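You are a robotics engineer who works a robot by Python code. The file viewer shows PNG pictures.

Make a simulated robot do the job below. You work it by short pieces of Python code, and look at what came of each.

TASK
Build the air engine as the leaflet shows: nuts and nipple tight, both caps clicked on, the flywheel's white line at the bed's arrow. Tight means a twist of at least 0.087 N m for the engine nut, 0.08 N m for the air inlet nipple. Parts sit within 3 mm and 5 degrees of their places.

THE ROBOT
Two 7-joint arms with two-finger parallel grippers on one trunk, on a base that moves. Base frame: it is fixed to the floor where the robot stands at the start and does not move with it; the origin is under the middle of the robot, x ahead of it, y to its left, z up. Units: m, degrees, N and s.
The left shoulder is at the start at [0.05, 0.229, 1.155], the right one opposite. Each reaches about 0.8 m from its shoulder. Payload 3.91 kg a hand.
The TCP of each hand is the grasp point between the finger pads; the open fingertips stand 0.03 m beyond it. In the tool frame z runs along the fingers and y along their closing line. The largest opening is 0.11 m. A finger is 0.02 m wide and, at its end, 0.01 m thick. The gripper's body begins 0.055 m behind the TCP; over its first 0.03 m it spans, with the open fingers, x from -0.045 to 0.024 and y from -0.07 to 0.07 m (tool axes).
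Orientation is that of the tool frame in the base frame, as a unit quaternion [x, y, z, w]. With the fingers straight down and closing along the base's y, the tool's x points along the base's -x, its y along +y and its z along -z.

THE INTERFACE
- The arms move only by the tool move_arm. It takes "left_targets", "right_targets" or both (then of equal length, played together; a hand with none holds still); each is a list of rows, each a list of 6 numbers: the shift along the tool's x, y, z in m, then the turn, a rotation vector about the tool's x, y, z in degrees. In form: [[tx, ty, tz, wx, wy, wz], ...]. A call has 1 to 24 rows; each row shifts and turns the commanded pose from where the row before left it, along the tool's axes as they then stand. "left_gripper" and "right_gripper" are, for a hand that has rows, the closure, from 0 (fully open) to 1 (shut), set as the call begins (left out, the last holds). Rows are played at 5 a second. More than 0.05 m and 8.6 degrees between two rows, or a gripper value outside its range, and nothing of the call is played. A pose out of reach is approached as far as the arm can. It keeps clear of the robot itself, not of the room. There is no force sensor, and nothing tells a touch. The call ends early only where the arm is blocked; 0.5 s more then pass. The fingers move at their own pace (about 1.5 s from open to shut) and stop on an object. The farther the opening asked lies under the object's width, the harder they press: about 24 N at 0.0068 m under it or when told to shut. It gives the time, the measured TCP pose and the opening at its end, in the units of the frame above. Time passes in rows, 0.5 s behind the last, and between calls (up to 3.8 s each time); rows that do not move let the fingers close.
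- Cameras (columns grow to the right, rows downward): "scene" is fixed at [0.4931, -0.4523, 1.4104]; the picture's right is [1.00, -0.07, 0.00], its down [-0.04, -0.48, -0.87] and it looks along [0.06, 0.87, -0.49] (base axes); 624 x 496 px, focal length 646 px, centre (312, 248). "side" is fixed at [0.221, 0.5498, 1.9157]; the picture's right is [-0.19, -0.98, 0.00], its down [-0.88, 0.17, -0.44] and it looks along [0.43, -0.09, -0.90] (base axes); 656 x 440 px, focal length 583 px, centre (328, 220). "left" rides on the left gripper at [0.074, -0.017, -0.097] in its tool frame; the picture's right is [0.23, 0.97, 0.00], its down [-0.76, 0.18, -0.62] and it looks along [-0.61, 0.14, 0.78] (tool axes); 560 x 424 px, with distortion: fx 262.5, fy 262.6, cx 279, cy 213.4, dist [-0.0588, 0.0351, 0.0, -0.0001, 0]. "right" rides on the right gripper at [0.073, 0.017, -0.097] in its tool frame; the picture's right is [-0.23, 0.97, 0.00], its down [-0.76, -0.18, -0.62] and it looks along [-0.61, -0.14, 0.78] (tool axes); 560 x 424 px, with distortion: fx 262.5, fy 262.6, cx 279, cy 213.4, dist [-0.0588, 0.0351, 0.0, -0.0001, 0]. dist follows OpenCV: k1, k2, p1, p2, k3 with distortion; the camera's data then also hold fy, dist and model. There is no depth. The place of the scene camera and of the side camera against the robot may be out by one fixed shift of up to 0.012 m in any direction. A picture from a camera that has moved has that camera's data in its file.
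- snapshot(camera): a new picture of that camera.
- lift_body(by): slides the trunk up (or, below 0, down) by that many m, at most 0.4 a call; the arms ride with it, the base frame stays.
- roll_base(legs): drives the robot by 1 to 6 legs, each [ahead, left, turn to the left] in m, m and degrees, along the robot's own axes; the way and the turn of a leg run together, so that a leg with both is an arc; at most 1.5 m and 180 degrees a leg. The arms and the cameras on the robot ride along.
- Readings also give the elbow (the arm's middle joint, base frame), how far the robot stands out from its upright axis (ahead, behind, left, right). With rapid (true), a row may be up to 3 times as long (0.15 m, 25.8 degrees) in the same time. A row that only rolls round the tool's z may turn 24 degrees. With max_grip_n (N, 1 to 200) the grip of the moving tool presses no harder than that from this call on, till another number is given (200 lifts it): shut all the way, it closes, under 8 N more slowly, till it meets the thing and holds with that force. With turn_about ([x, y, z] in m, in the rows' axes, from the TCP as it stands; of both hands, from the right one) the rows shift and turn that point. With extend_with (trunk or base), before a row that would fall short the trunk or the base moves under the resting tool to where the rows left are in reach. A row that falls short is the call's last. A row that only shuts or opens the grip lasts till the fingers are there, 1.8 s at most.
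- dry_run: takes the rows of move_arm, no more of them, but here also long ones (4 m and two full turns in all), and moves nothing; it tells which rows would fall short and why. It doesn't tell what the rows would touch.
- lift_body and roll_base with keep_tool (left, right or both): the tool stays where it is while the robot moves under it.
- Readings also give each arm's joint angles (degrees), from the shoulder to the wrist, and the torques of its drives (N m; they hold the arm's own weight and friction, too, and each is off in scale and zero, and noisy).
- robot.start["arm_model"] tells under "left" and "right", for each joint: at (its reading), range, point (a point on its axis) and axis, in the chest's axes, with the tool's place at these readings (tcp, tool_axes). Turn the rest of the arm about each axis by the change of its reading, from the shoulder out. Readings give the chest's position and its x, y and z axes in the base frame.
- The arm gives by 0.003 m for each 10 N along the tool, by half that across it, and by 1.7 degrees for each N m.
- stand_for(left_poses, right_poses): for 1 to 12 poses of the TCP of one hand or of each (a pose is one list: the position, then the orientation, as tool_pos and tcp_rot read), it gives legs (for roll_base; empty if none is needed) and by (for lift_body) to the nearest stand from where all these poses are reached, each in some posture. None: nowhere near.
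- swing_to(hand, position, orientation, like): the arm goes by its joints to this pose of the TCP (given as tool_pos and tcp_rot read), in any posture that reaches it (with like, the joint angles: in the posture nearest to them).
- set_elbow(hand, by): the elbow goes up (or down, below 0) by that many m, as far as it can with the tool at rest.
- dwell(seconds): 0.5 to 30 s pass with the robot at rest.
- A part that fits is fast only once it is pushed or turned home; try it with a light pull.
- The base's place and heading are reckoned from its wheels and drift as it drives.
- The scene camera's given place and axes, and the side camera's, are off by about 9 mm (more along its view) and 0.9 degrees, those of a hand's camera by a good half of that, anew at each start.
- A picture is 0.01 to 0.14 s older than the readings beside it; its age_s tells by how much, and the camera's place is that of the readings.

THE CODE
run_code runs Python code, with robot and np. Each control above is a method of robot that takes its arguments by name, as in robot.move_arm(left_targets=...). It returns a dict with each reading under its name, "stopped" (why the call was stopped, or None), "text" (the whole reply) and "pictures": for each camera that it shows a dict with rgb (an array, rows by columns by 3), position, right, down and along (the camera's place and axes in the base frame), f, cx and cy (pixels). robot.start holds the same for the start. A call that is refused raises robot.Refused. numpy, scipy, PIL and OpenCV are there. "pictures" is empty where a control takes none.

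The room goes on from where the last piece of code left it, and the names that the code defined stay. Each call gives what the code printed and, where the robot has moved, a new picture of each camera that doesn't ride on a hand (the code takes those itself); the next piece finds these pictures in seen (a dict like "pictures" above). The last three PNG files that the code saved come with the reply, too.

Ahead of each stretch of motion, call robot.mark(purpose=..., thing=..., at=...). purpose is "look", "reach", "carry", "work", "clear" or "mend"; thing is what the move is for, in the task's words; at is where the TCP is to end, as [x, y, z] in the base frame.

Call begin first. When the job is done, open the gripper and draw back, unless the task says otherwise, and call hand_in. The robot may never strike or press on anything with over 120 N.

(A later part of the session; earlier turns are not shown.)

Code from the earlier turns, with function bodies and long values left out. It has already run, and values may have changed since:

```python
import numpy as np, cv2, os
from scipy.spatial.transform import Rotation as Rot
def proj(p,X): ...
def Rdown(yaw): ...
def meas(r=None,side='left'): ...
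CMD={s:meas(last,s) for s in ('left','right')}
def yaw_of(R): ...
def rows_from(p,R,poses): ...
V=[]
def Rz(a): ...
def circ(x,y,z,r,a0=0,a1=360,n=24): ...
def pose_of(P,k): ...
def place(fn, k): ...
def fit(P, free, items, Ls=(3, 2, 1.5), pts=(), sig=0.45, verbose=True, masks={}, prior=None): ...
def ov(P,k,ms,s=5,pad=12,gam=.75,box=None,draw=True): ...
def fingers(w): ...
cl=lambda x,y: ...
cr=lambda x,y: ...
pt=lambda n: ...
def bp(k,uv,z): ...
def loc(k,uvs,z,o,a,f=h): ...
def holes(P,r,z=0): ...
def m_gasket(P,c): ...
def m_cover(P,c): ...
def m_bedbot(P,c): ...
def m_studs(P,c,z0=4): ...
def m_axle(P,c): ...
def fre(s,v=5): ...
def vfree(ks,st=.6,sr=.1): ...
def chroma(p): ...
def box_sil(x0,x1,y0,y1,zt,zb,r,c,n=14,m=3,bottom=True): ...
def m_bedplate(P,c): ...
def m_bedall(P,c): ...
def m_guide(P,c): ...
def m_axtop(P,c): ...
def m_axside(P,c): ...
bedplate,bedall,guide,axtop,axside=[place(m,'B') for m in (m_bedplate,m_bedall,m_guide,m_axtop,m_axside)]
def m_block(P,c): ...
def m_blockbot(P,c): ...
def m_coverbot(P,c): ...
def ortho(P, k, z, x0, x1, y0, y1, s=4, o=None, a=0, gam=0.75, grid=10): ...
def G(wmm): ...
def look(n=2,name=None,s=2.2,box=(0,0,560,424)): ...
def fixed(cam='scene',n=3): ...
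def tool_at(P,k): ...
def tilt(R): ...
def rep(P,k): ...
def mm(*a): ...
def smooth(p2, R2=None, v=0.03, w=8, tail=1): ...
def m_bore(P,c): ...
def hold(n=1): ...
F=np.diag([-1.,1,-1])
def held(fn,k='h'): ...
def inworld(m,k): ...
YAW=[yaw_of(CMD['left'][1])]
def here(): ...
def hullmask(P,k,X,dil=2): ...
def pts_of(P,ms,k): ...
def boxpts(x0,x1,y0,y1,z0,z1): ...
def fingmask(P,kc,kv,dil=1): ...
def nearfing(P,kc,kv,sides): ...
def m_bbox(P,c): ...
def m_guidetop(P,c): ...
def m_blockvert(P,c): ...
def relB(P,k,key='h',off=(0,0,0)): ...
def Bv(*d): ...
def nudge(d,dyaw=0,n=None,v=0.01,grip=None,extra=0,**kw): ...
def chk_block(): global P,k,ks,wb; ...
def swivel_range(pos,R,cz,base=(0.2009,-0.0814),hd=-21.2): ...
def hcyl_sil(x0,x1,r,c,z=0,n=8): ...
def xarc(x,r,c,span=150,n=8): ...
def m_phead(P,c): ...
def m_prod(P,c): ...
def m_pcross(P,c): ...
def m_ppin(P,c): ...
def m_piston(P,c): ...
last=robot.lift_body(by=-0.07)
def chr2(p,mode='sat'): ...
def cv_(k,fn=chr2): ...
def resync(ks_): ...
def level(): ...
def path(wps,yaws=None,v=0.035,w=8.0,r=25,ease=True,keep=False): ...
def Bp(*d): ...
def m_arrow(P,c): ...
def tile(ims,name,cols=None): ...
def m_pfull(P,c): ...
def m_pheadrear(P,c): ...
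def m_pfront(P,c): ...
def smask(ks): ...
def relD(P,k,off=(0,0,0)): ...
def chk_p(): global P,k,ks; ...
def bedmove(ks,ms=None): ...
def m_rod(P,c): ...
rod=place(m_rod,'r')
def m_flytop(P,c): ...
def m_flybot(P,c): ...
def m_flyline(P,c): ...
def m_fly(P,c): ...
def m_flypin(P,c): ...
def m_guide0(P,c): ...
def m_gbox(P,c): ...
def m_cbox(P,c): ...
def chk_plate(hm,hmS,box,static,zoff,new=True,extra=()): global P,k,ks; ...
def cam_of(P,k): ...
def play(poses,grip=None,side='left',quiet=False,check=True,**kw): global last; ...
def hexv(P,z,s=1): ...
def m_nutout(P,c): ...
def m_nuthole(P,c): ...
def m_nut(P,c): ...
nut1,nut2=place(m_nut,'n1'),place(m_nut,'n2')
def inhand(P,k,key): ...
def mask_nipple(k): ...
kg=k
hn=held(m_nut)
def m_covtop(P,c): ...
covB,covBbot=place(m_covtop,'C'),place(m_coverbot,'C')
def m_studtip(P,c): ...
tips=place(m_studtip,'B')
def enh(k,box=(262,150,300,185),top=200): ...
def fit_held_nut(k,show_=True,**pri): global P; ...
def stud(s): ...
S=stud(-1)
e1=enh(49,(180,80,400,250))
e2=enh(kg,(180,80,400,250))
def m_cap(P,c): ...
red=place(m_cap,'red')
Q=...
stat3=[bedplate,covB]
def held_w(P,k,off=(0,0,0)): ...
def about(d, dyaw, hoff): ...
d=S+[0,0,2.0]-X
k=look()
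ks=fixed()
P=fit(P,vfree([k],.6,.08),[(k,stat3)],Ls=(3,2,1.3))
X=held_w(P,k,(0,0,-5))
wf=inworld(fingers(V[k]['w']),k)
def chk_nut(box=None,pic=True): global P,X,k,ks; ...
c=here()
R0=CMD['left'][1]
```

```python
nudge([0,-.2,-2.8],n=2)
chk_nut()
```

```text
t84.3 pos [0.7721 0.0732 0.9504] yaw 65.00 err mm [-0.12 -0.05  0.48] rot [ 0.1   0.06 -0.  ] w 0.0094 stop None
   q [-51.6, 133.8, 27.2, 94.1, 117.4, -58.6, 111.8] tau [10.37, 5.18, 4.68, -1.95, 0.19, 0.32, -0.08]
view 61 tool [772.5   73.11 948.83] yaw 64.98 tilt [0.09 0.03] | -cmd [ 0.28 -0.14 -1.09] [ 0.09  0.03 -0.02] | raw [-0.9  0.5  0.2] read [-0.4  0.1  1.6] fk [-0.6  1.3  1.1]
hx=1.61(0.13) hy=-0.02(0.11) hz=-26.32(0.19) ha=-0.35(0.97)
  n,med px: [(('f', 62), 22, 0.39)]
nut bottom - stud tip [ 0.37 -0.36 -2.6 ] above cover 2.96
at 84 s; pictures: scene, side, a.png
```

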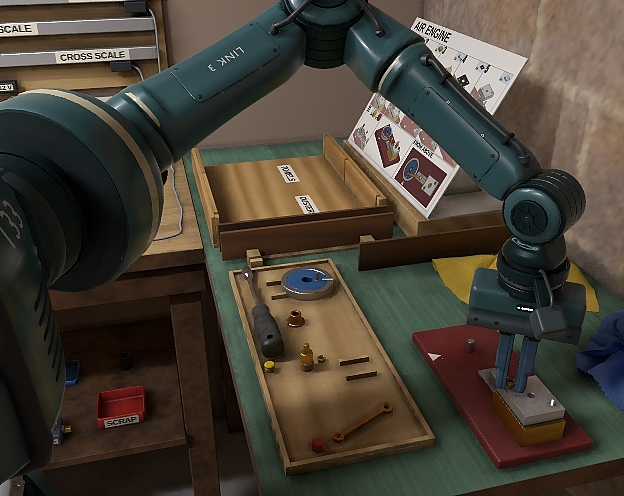

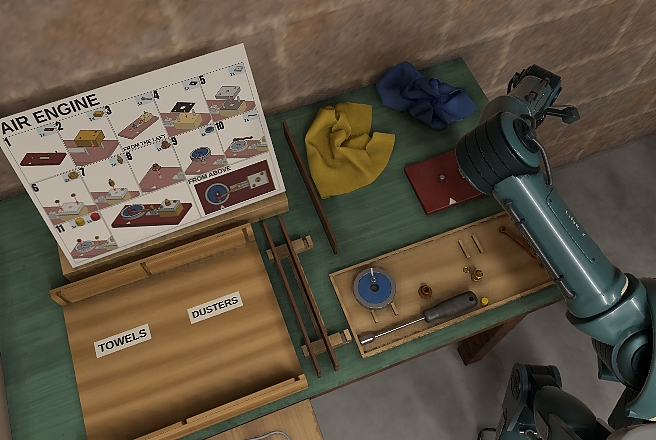

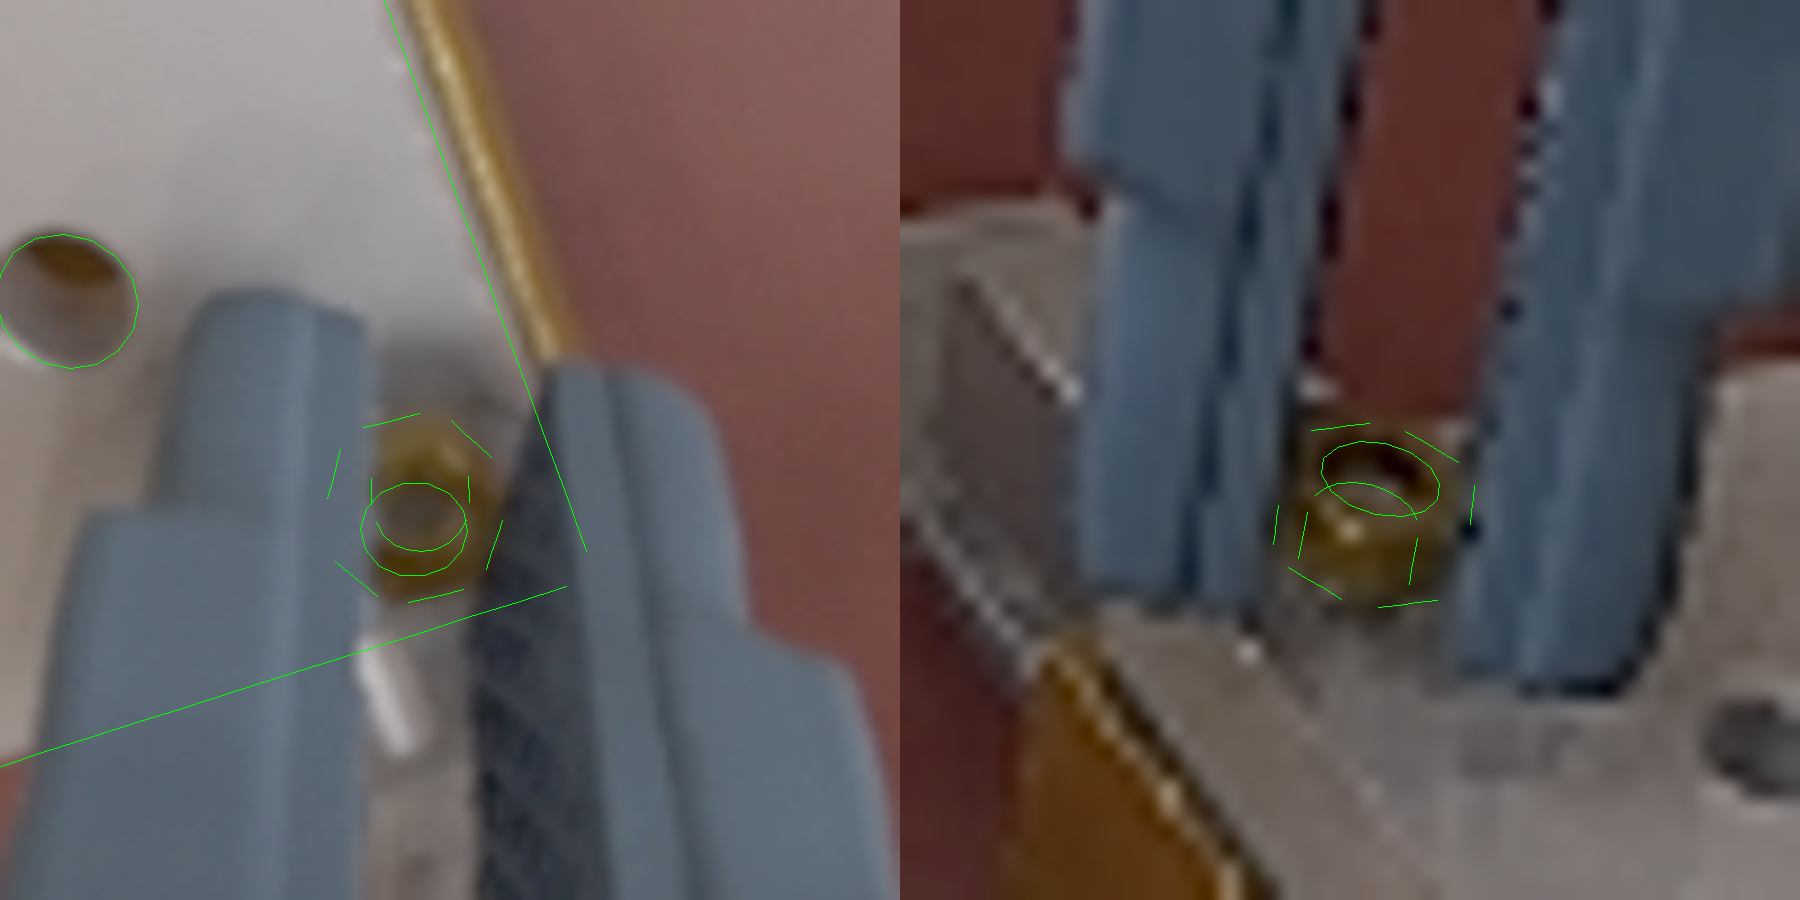

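```python
def turn(dyaw,hoff=(0,0),dz0=0,pitch=1.0,step=8.4,shift_=(0,0)):
    n=int(np.ceil(abs(dyaw)/step)); h3=np.array([hoff[0],hoff[1],0]); c=here(); y0=YAW[0]; R0=CMD['left'][1]; out=[]
    for i in range(1,n+1):
        a=dyaw*i/n; f=min(1,i/2)
        out.append(((c+Rz(y0)@h3-Rz(y0+a)@h3+[shift_[0]*f,shift_[1]*f,dz0*f+pitch*a/360])*1e-3,Rz(a)@R0))
    YAW[0]+=dyaw; return out
robot.mark(purpose='work',thing='engine nut: screw on',at=list((here()-[0,0,3])*1e-3))
play(turn(-150,(1.65,0),dz0=-1.0,shift_=(-.2,.2)))
chk_nut()
```

```text
t88.4 pos [0.7737 0.076  0.9486] yaw -85.22 err mm [ 1.12 -0.59  0.1 ] rot [-0.01  0.16 -0.22] w 0.0094 stop None
   q [-56.4, 128.4, 36.4, 93.9, 110.6, -64.2, -36.1] tau [9.23, 3.74, 4.37, -0.5, 0.33, -0.28, -0.06]
view 63 tool [772.91  75.94 948.26] yaw -85.16 tilt [-0.04  0.16] | -cmd [ 0.33 -0.65 -0.24] [-0.04  0.16 -0.16] | raw [-0.4 -0.2  0.4] read [0.8 0.1 0.3] fk [-0.2  0.8  1.3]
hx=1.51(0.13) hy=0.19(0.10) hz=-26.30(0.19) ha=-0.37(0.97)
  n,med px: [(('f', 64), 21, 0.13)]
nut bottom - stud tip [ 0.32 -0.54 -3.15] above cover 2.42
at 88 s; pictures: scene, side, a.png
```

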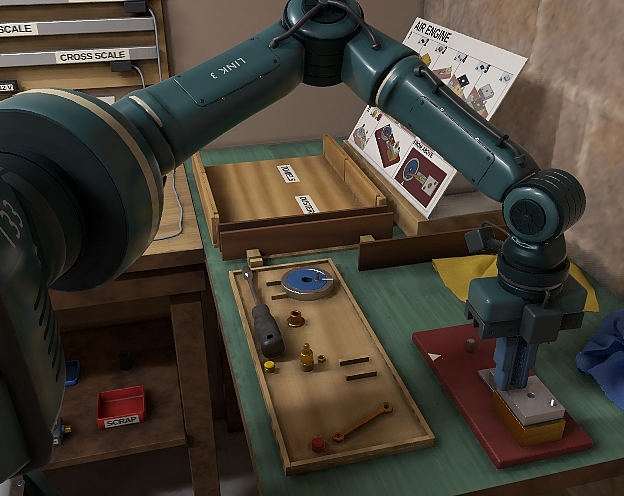

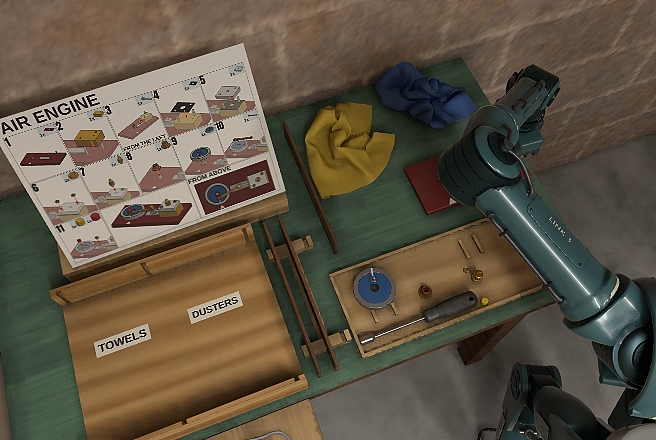

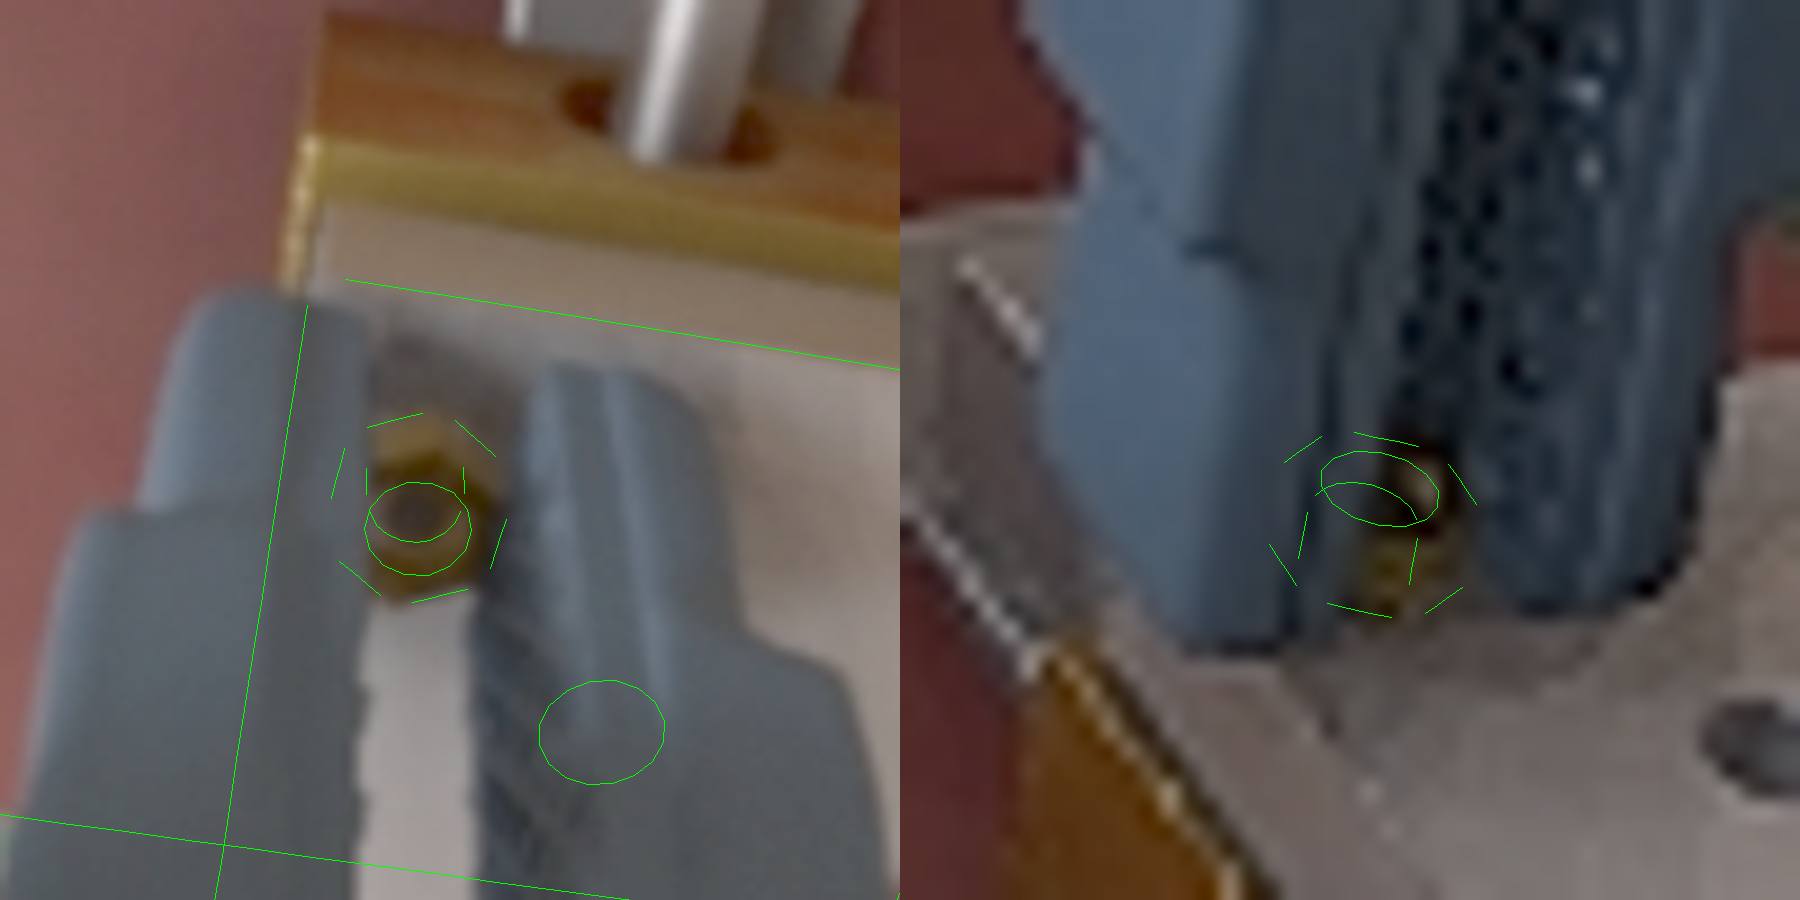

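```python
play(turn(-120,(1.55,0)))
chk_nut()
print(last['text'])
```

```text
t91.8 pos [0.7742 0.074  0.949 ] yaw 154.93 err mm [ 0.08 -0.39  0.83] rot [ 0.14  0.09 -0.07] w 0.0094 stop None
   q [-57.8, 128.0, 38.5, 93.5, 109.5, -65.4, -155.6] tau [10.92, 2.92, 4.6, -2.1, -0.36, -0.28, -0.04]
view 65 tool [774.37  73.66 949.17] yaw 154.99 tilt [0.4  0.23] | -cmd [ 0.25 -0.73  1.01] [ 0.4   0.23 -0.01] | raw [-0.4  1.  -1.5] read [-0.2  0.3 -0.2] fk [-0.6  1.4 -0.2]
hx=1.61(0.14) hy=0.08(0.11) hz=-26.28(0.19) ha=-0.36(0.98)
  n,med px: [(('f', 66), 21, 0.29)]
nut bottom - stud tip [-0.07 -0.48 -2.21] above cover 3.36
clock: 91.8
left_tool_pos: [0.7742, 0.074, 0.949]
left_tcp_rot: [0.976, -0.217, -0.001, -0.001]
left_width: 0.0094
left_joint angles: [-57.8, 128.0, 38.5, 93.5, 109.5, -65.4, -155.6]
left_joint torques: [10.92, 2.92, 4.6, -2.1, -0.36, -0.28, -0.04]
left_elbow: [0.5818, 0.2687, 1.258]
right_tool_pos: [0.2577, -0.4845, 0.7277]
right_tcp_rot: [0.269, 0.963, -0.002, 0.0]
right_width: 0.1098
right_joint angles: [59.7, 84.0, -120.1, 125.5, -137.9, 47.6, -108.0]
right_joint torques: [4.11, 5.07, 2.83, 2.7, 0.15, -0.21, -0.05]
right_elbow: [0.0883, -0.6101, 1.1306]
left joints allow a turn about the tool's z of: [10.0, -340.0]
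trunk travel left (down, up): [-0.385, 0.118]
robot x, y, heading: [0.2021, -0.0783, -20.9]
stands out: [0.58, 0.295, 0.538, 0.6]
chest position: [0.2003, -0.08, 1.1652]
chest axes: [[0.9322, -0.362, -0.0001], [0.362, 0.9322, 0.0003], [0.0, -0.0003, 1.0]]
at 92 s; pictures: scene, side, a.png
```

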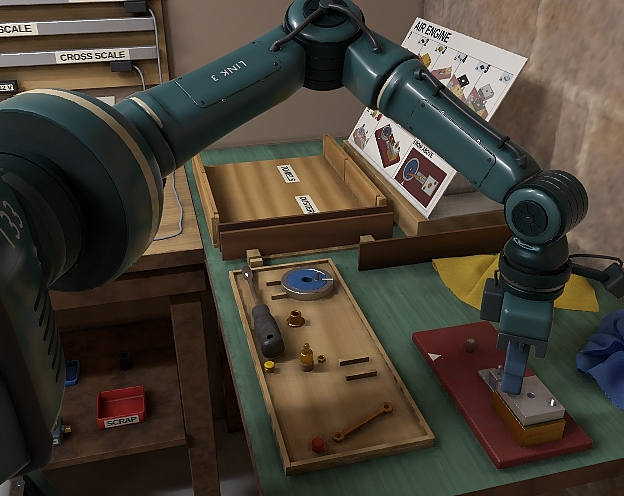

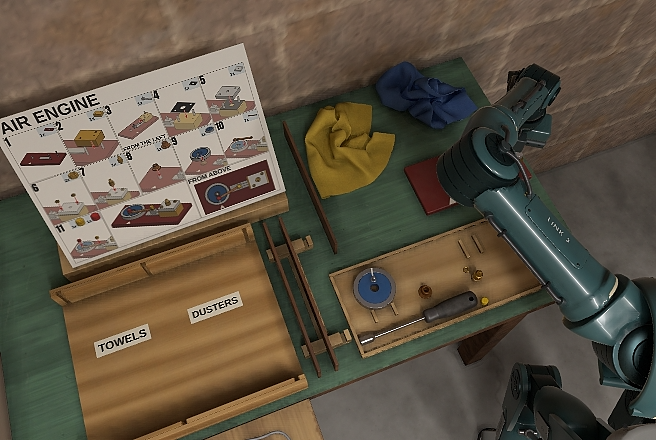

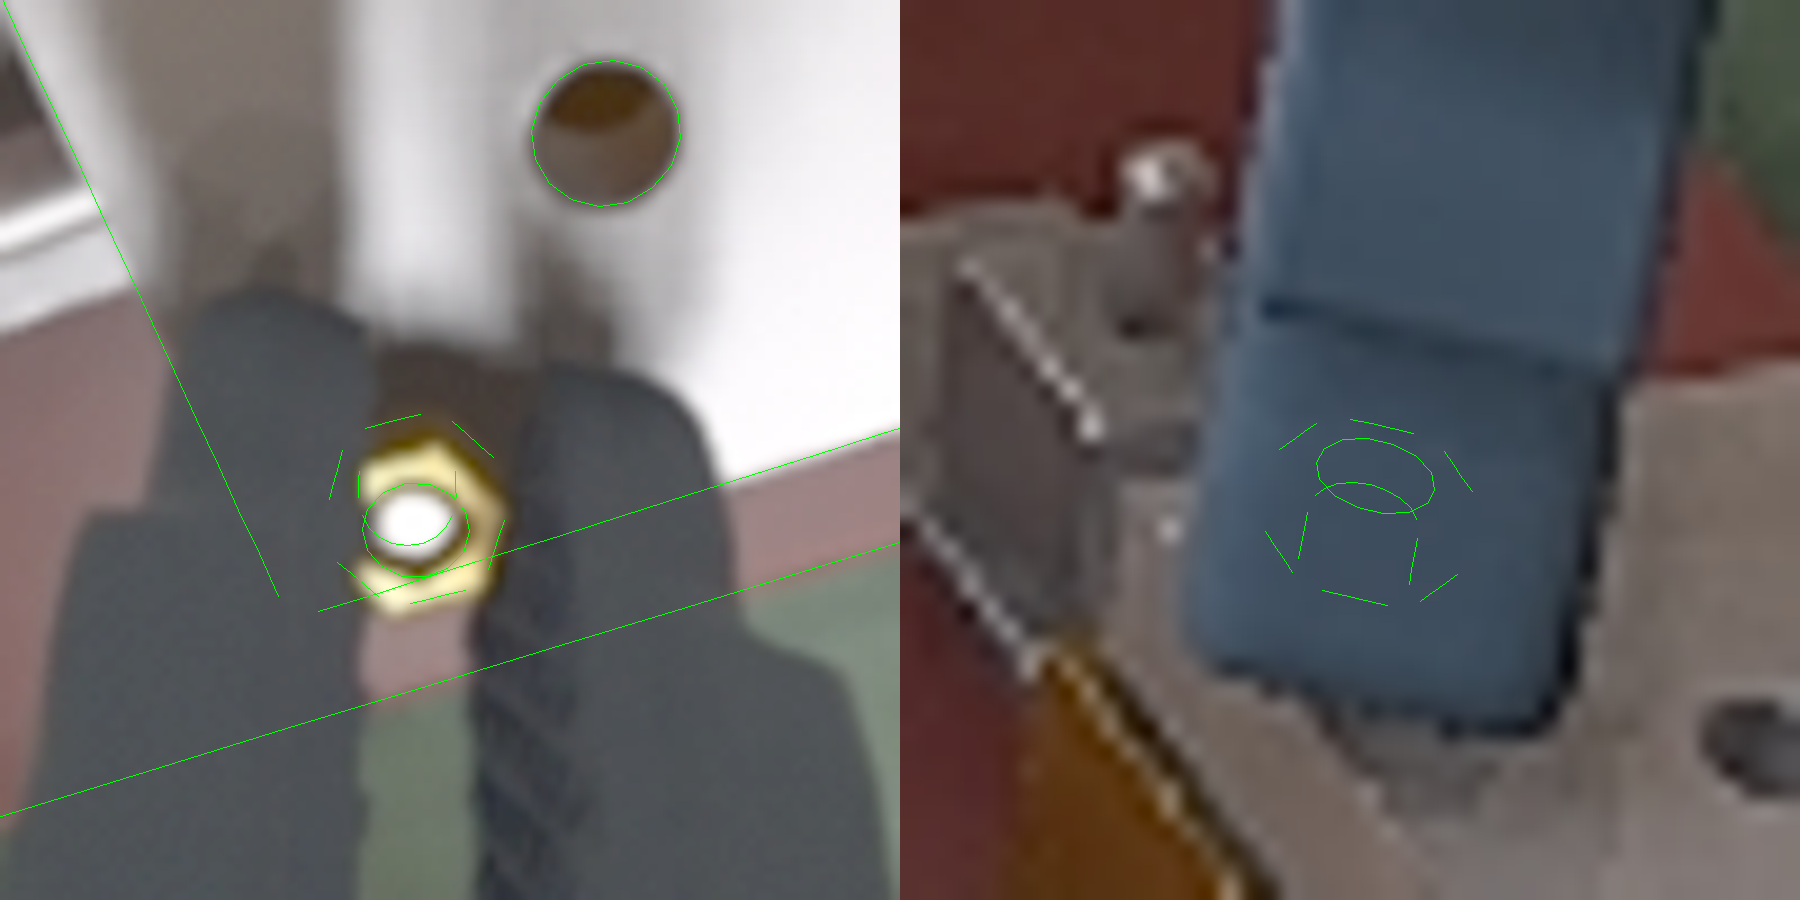

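```python
def roll(dyaw,step=23.5,tail=True):
    n=int(np.ceil(abs(dyaw)/step)); p,R0=CMD['left']; YAW[0]+=dyaw
    return [(p.copy(),R0@Rot.from_rotvec([0,0,-dyaw*i/n],degrees=True).as_matrix()) for i in range(1,n+1)]
_rows0=rows_from
def rows_from(p,R,poses): return [[0. if abs(x)<1e-9 else x for x in r] for r in _rows0(p,R,poses)]
def rewind(cmdp,dyaw,w=16):
    play(hold(1),grip=G(w),quiet=True)
    p0,R0=CMD['left']; first=(np.array(cmdp)*1e-3,Rdown(YAW[0]+8)); YAW[0]+=8
    CMD['left']=first; ps=[first]+roll(dyaw-8); CMD['left']=(p0,R0)
    return play(ps)
rewind([772.9,75.0,949.2],300)
P.update(Nx=S[0]+.35,Ny=S[1]-.45,Nz=921.7,Na=-205)
nutN=place(m_nut,'N')
def meas_nut(pic=True,new=True):
    global P,k,ks
    if new: k=look(); ks=fixed()
    P=fit(P,vfree([k],.6,.08),[(k,stat3)],Ls=(3,2,1.3),verbose=False); rep(P,k)
    e=enh(k)
    P=fit(P,dict(Nx=.2,Ny=.2,Nz=1.5,Na=8),[(e,[nutN]),(ks,[nutN])],Ls=(2,1.3),masks={ks:fingmask(P,ks,k,0)})
    inhand(P,k,'N'); print('gap under nut',round(P['Nz']-5-P['Cz'],2))
    u,v=np.int32(proj(cam_of(P,ks),S*1e-3))
    if pic: tile([ov(P,k,stat3+[nutN],s=9,box=(235,110,335,210),gam=.55),ov(P,ks,[nutN],s=20,box=(u-22,v-24,u+23,v+21))],'a.png')
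meas_nut()
```

```text
t95.8 pos [0.7726 0.0765 0.9489] yaw 95.43 err mm [-0.3  1.5 -0.3] rot [-0.01  0.32  0.43] w 0.0166 stop None
   q [-49.4, 136.8, 22.0, 93.8, 122.4, -55.6, 139.1] tau [11.41, 5.19, 4.08, -2.86, 0.01, 0.16, 0.01]
view 67 tool [773.17  75.36 949.83] yaw 95.41 tilt [-0.13  0.27] | -cmd [0.27 0.36 0.63] [-0.13  0.27  0.41] | raw [ 0.9  0.1 -0.6] read [-0.6  1.1 -0.9] fk [ 0.   0.7 -0.4]
Nx=772.76(0.08) Ny=74.63(0.13) Nz=922.48(0.22) Na=-204.71(2.69)
  n,med px: [(68, 31, 0.22), ('scene_41', 23, 0.35)]
N in hand [ -0.63   0.34 -27.35] angle -300.1
gap under nut 2.93
at 96 s; pictures: scene, side, a.png
```

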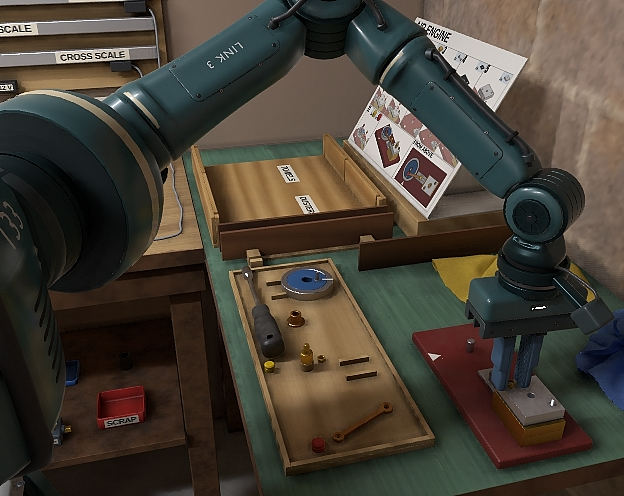

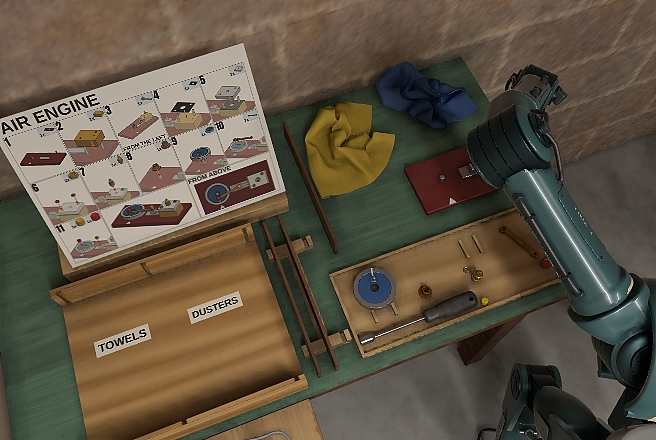

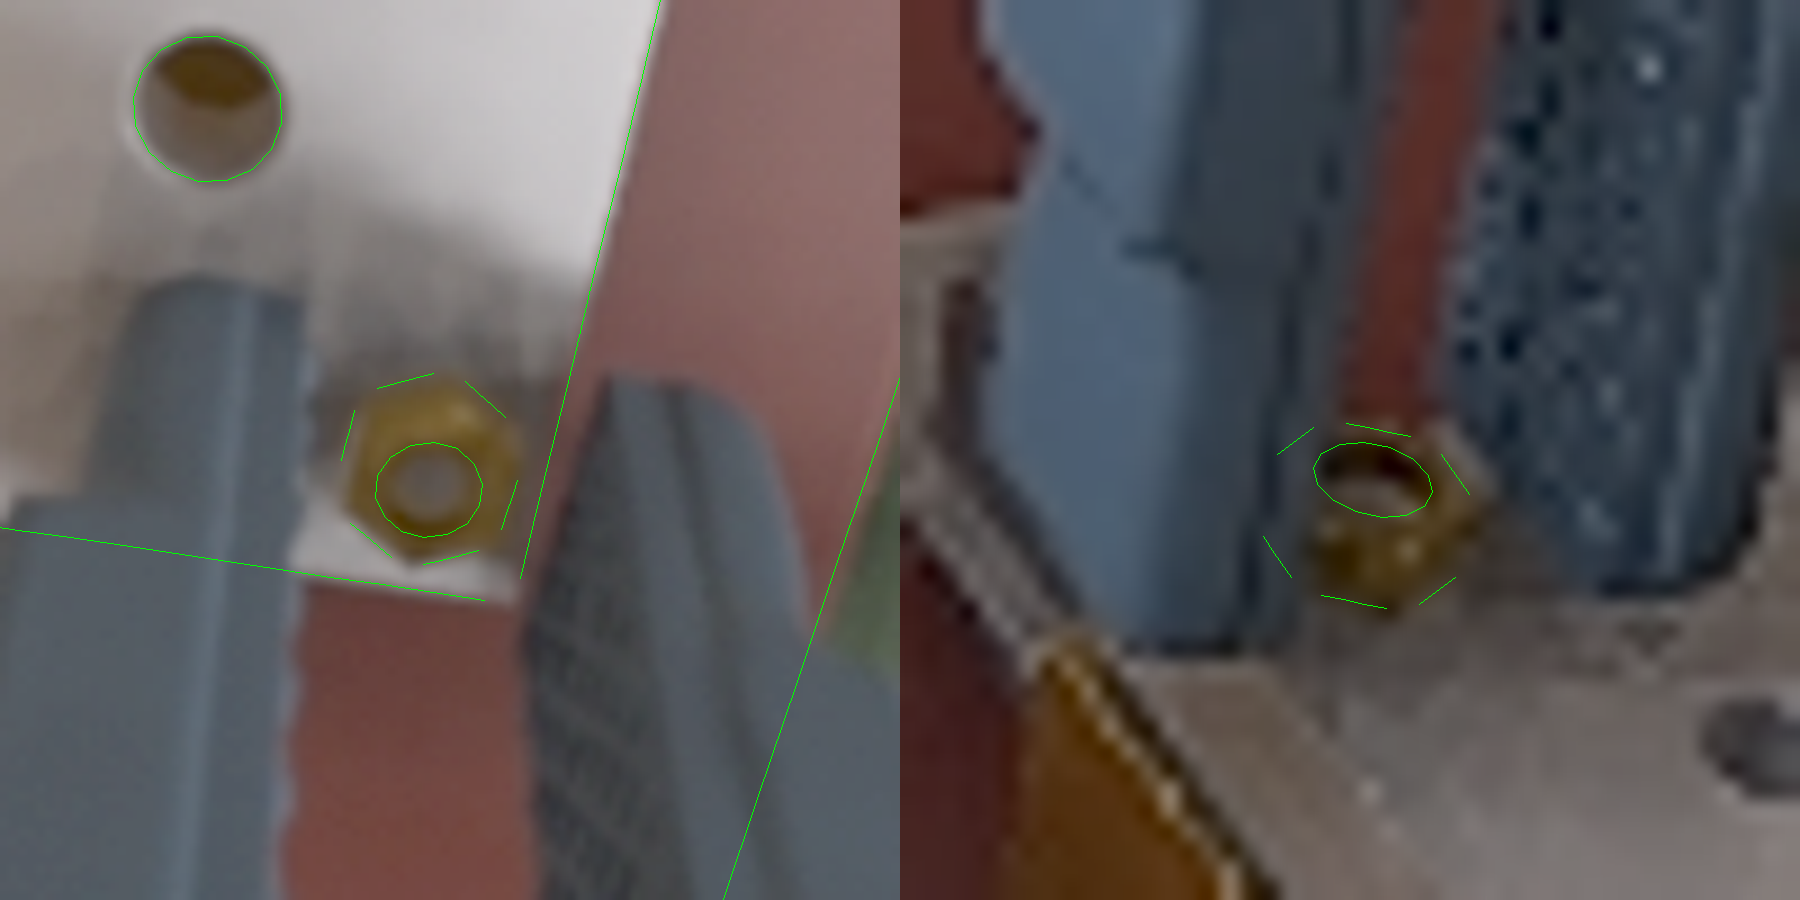

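```python
def stroke(d,dyaw=-300,press=1.0,**kw):
    nudge(d,n=1,quiet=True)
    play(hold(1),grip=1.0,quiet=True,**kw)
    p0,R0=CMD['left']; first=(p0-[0,0,press*1e-3],Rz(-8)@R0); YAW[0]-=8
    CMD['left']=first; ps=[first]+roll(dyaw+8); CMD['left']=(p0,R0)
    return play(ps)
stroke([-.3,-.6,-1.6],press=1.2)
k=look(); print('raw',V[k]['raw'][0]*1e3,'fk',V[k]['fk'][0]*1e3); e=enh(k,top=220); i0=ov(P,('f',e),[hn],s=14,box=(260,145,305,190),gam=1); i0.save('b.png')
```

```text
t100.1 pos [0.7723 0.0746 0.9479] yaw 155.04 err mm [-0.3  0.2  1.5] rot [0.21 0.42 0.04] w 0.0095 stop None
   q [-57.7, 128.3, 38.0, 93.4, 110.0, -65.2, -155.8] tau [10.41, 4.27, 5.74, -1.96, 0.12, 0.8, -0.05]
raw [773.6001  74.925  946.5023] fk [773.7382  74.9459 948.0926]
at 100 s; pictures: scene, side, b.png
```

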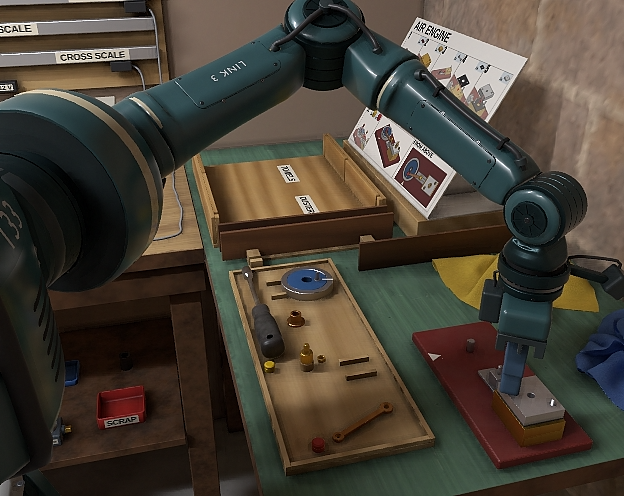

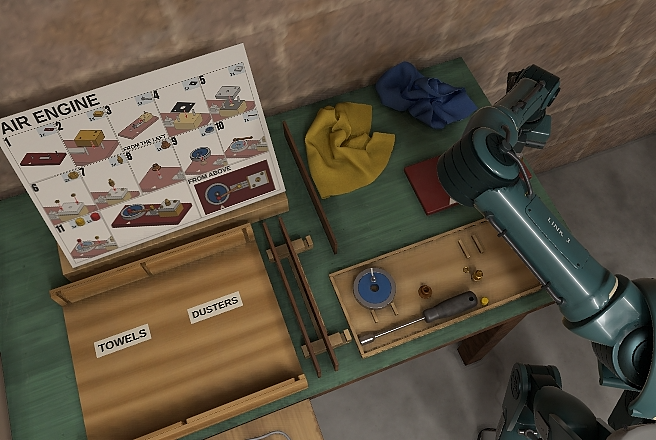

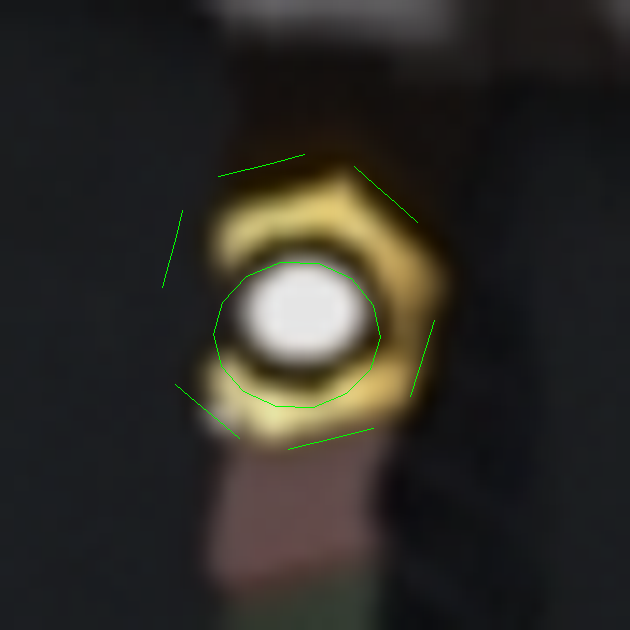

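```python
rewind([772.6,74.4,946.9],300)
P['Nz']-=.8; meas_nut()
```

```text
t103.9 pos [0.7724 0.0747 0.9463] yaw 95.59 err mm [-0.2  0.3 -0.6] rot [-0.01  0.32  0.59] w 0.0163 stop None
   q [-49.6, 137.9, 21.0, 93.8, 123.4, -54.2, 139.0] tau [12.16, 4.81, 3.91, -2.45, -0.12, 0.16, 0.05]
view 71 tool [772.98  73.24 946.62] yaw 95.60 tilt [-0.11  0.25] | -cmd [ 0.38 -1.16 -0.28] [-0.11  0.25  0.6 ] | raw [-0.   0.7 -1.9] read [-0.6  1.5 -0.3] fk [-0.4  0.1 -1. ]
Nx=772.61(0.09) Ny=74.60(0.14) Nz=921.61(0.25) Na=-203.79(2.74)
  n,med px: [(72, 33, 0.2), ('scene_42', 18, 0.39)]
N in hand [  1.42   0.13 -25.01] angle -299.4
gap under nut 2.06
at 104 s; pictures: scene, side, a.png
```

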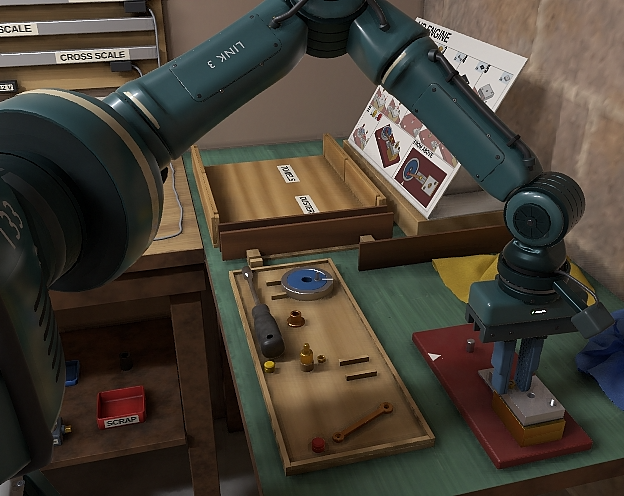

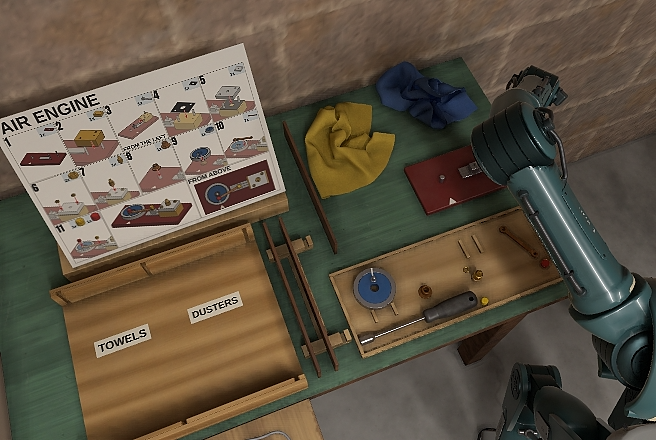

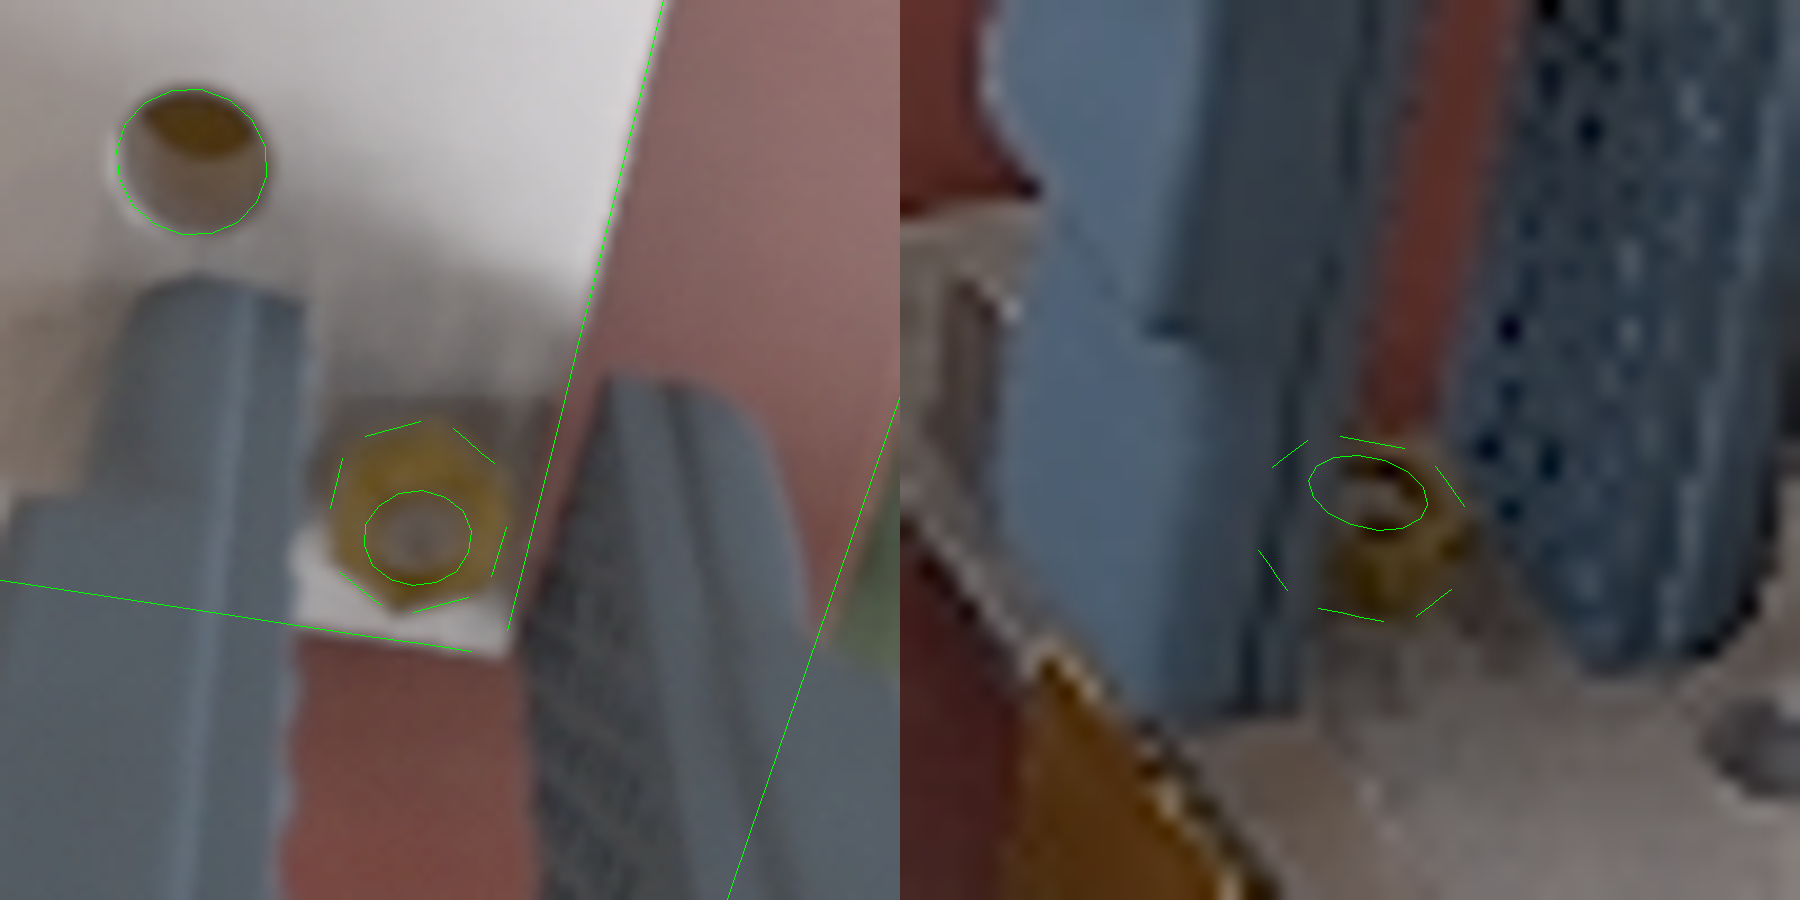

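```python
stroke([-.2,1.0,.3],press=.6)
rewind([772.5,75.1,946.8],300)
P['Nz']-=.83; meas_nut()
```

```text
t108.1 pos [0.7715 0.0751 0.9461] yaw 155.04 err mm [-0.9 -0.3 -0.5] rot [0.1  0.45 0.04] w 0.0096 stop None
   q [-57.8, 127.9, 37.9, 93.9, 109.7, -64.9, -155.5] tau [11.34, 4.92, 5.76, -2.61, -0.49, 0.49, -0.06]
t112.2 pos [0.7732 0.0747 0.9465] yaw 95.51 err mm [ 0.7 -0.4 -0.3] rot [-0.01  0.32  0.51] w 0.0165 stop None
   q [-49.2, 137.8, 20.6, 93.9, 123.7, -54.3, 138.7] tau [12.57, 4.56, 4.08, -2.4, 0.01, 0.15, -0.08]
view 73 tool [772.36  74.24 947.52] yaw 95.56 tilt [-0.1   0.36] | -cmd [-0.14 -0.86  0.72] [-0.1   0.36  0.56] | raw [ 0.7  2.1 -0.7] read [ 0.8  0.5 -1. ] fk [-0.9  2.2 -0.9]
Nx=772.64(0.08) Ny=74.48(0.14) Nz=920.94(0.22) Na=-206.87(2.86)
  n,med px: [(74, 33, 0.18), ('scene_43', 24, 0.28)]
N in hand [  0.24  -0.47 -26.57] angle -302.4
gap under nut 1.4
at 112 s; pictures: scene, side, a.png
```

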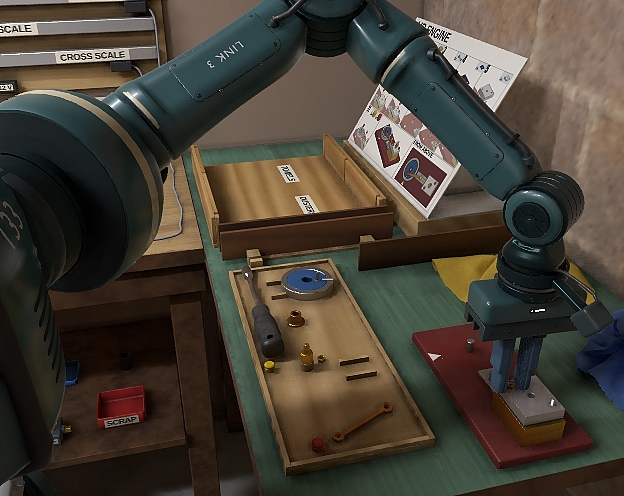

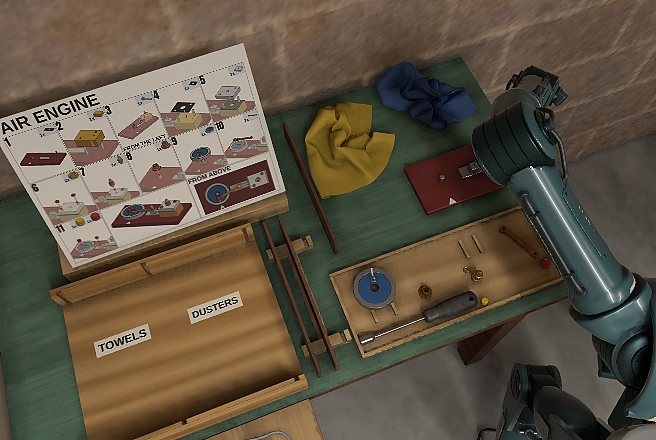

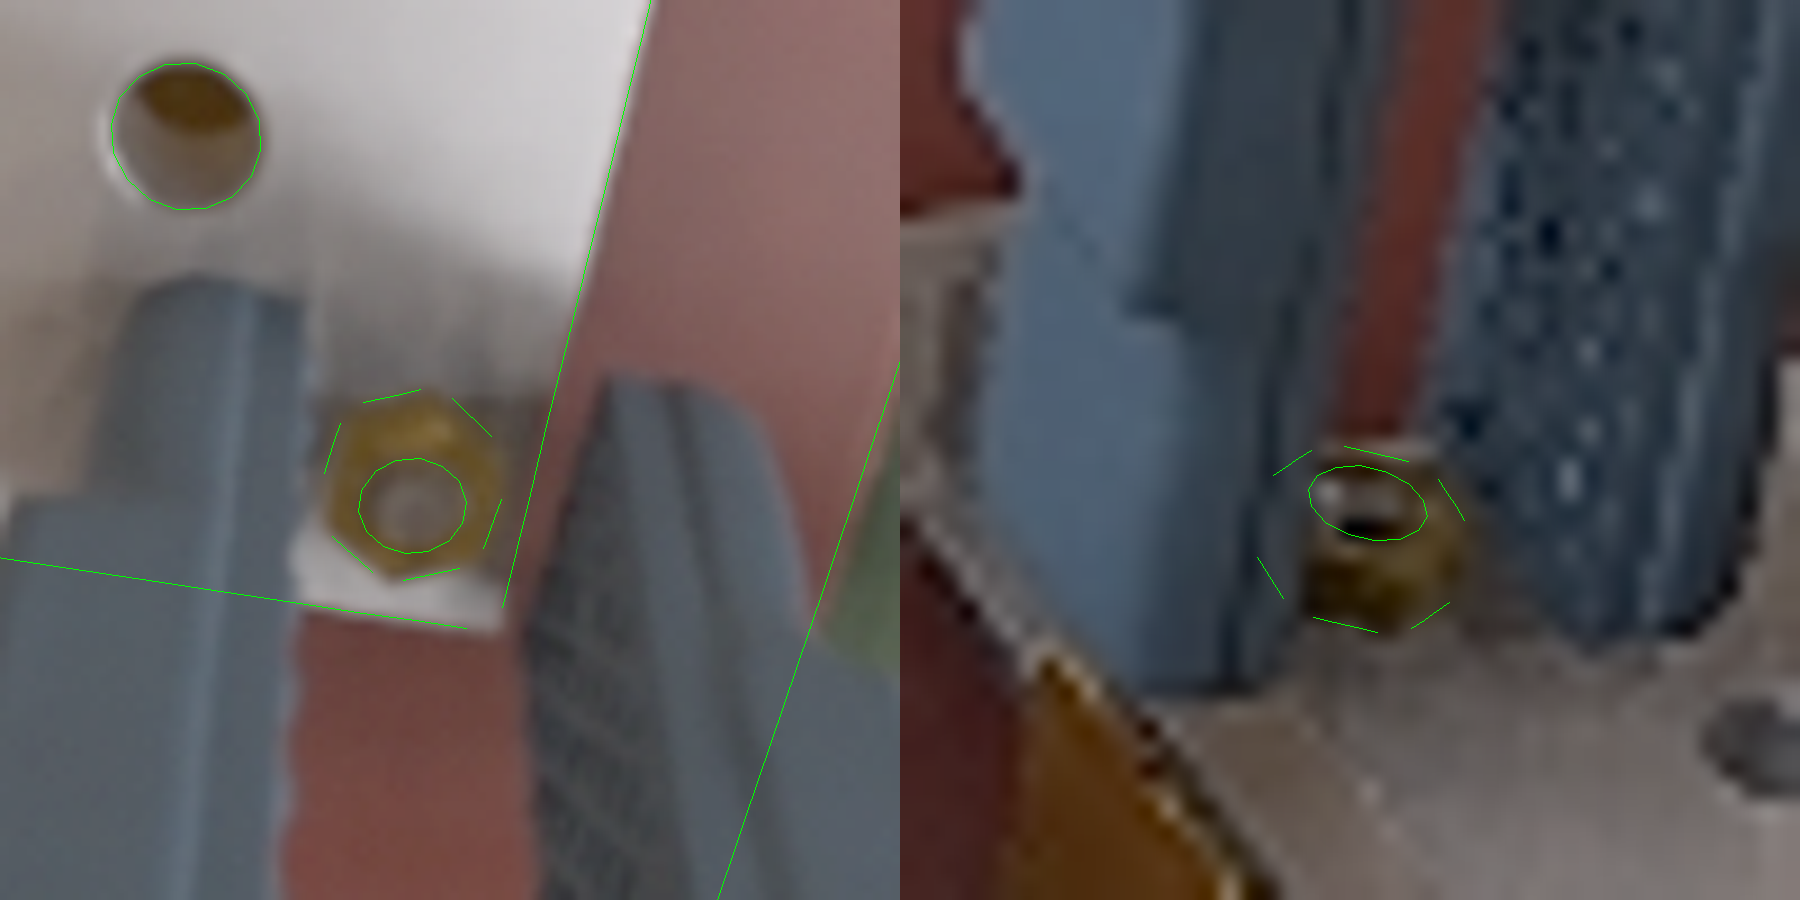

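```python
def steps(total,inc=46,wmax=9.95,tmax=.19):
    done=0
    while done<total-1e-6:
        a=min(inc,total-done); r=play(roll(-a),quiet=True); done+=a
        yw=yaw_of(meas()[1]); lag=(yw-YAW[0]+180)%360-180
        print('  yaw %.0f lag %.2f w %.1f tau7 %.2f z %.1f'%(YAW[0],lag,r['left_width']*1e3,r['left_joint torques'][6],r['left_tool_pos'][2]*1e3))
        if r['left_width']*1e3>wmax or r['left_joint torques'][6]<-tmax: print('  resistance'); return True
    return False
stroke([.2,.2,-.7],dyaw=-160,press=.4)
hit=steps(140)
```

```text
t115.1 pos [0.7732 0.0737 0.9458] yaw -65.09 err mm [ 0.5 -1.6  0.1] rot [-0.19  0.12 -0.09] w 0.0093 stop None
   q [-57.6, 128.1, 37.5, 93.8, 109.8, -64.3, -15.7] tau [11.55, 3.39, 3.88, -2.25, -0.61, -0.63, -0.06]
  yaw -111 lag -0.19 w 9.3 tau7 -0.07 z 945.7
  yaw -157 lag 0.20 w 9.3 tau7 -0.05 z 946.3
  yaw -203 lag 0.16 w 9.3 tau7 0.05 z 946.0
  yaw -205 lag 0.29 w 9.3 tau7 -0.04 z 946.0
at 118 s; pictures: scene, side
```

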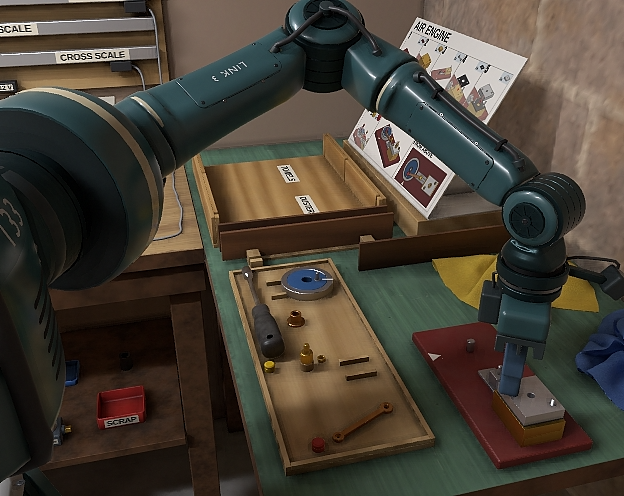

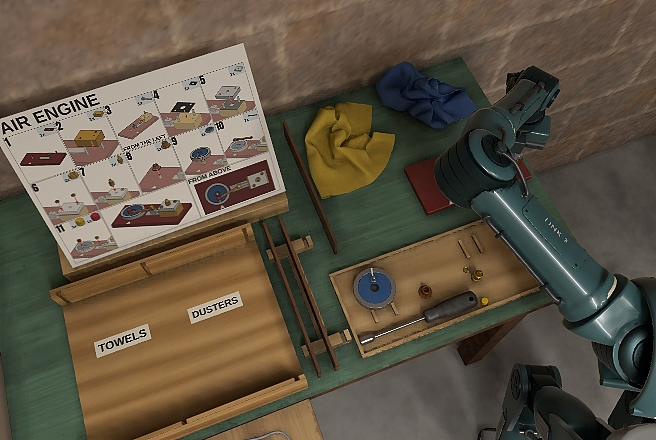

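```python
rewind([772.7,75.3,945.5],300)
P['Nz']-=.83; meas_nut()
```

```text
t122.7 pos [0.7727 0.0764 0.9451] yaw 95.43 err mm [ 0.   1.1 -0.4] rot [-0.16 -0.01  0.43] w 0.0162 stop None
   q [-50.0, 136.6, 22.2, 94.0, 121.6, -54.9, 139.7] tau [10.59, 4.7, 2.97, -2.43, -0.02, -0.22, 0.01]
view 75 tool [772.5   75.49 945.95] yaw 95.43 tilt [-0.12 -0.01] | -cmd [-0.2   0.19  0.45] [-0.12 -0.    0.43] | raw [ 1.7  0.5 -1.6] read [ 0.2  0.9 -0.9] fk [-0.7  1.  -0.5]
Nx=772.53(0.08) Ny=74.36(0.14) Nz=920.33(0.24) Na=-203.12(2.56)
  n,med px: [(76, 37, 0.2), ('scene_44', 18, 0.18)]
N in hand [ -1.08   0.08 -25.62] angle -298.5
gap under nut 0.79
at 123 s; pictures: scene, side, a.png
```

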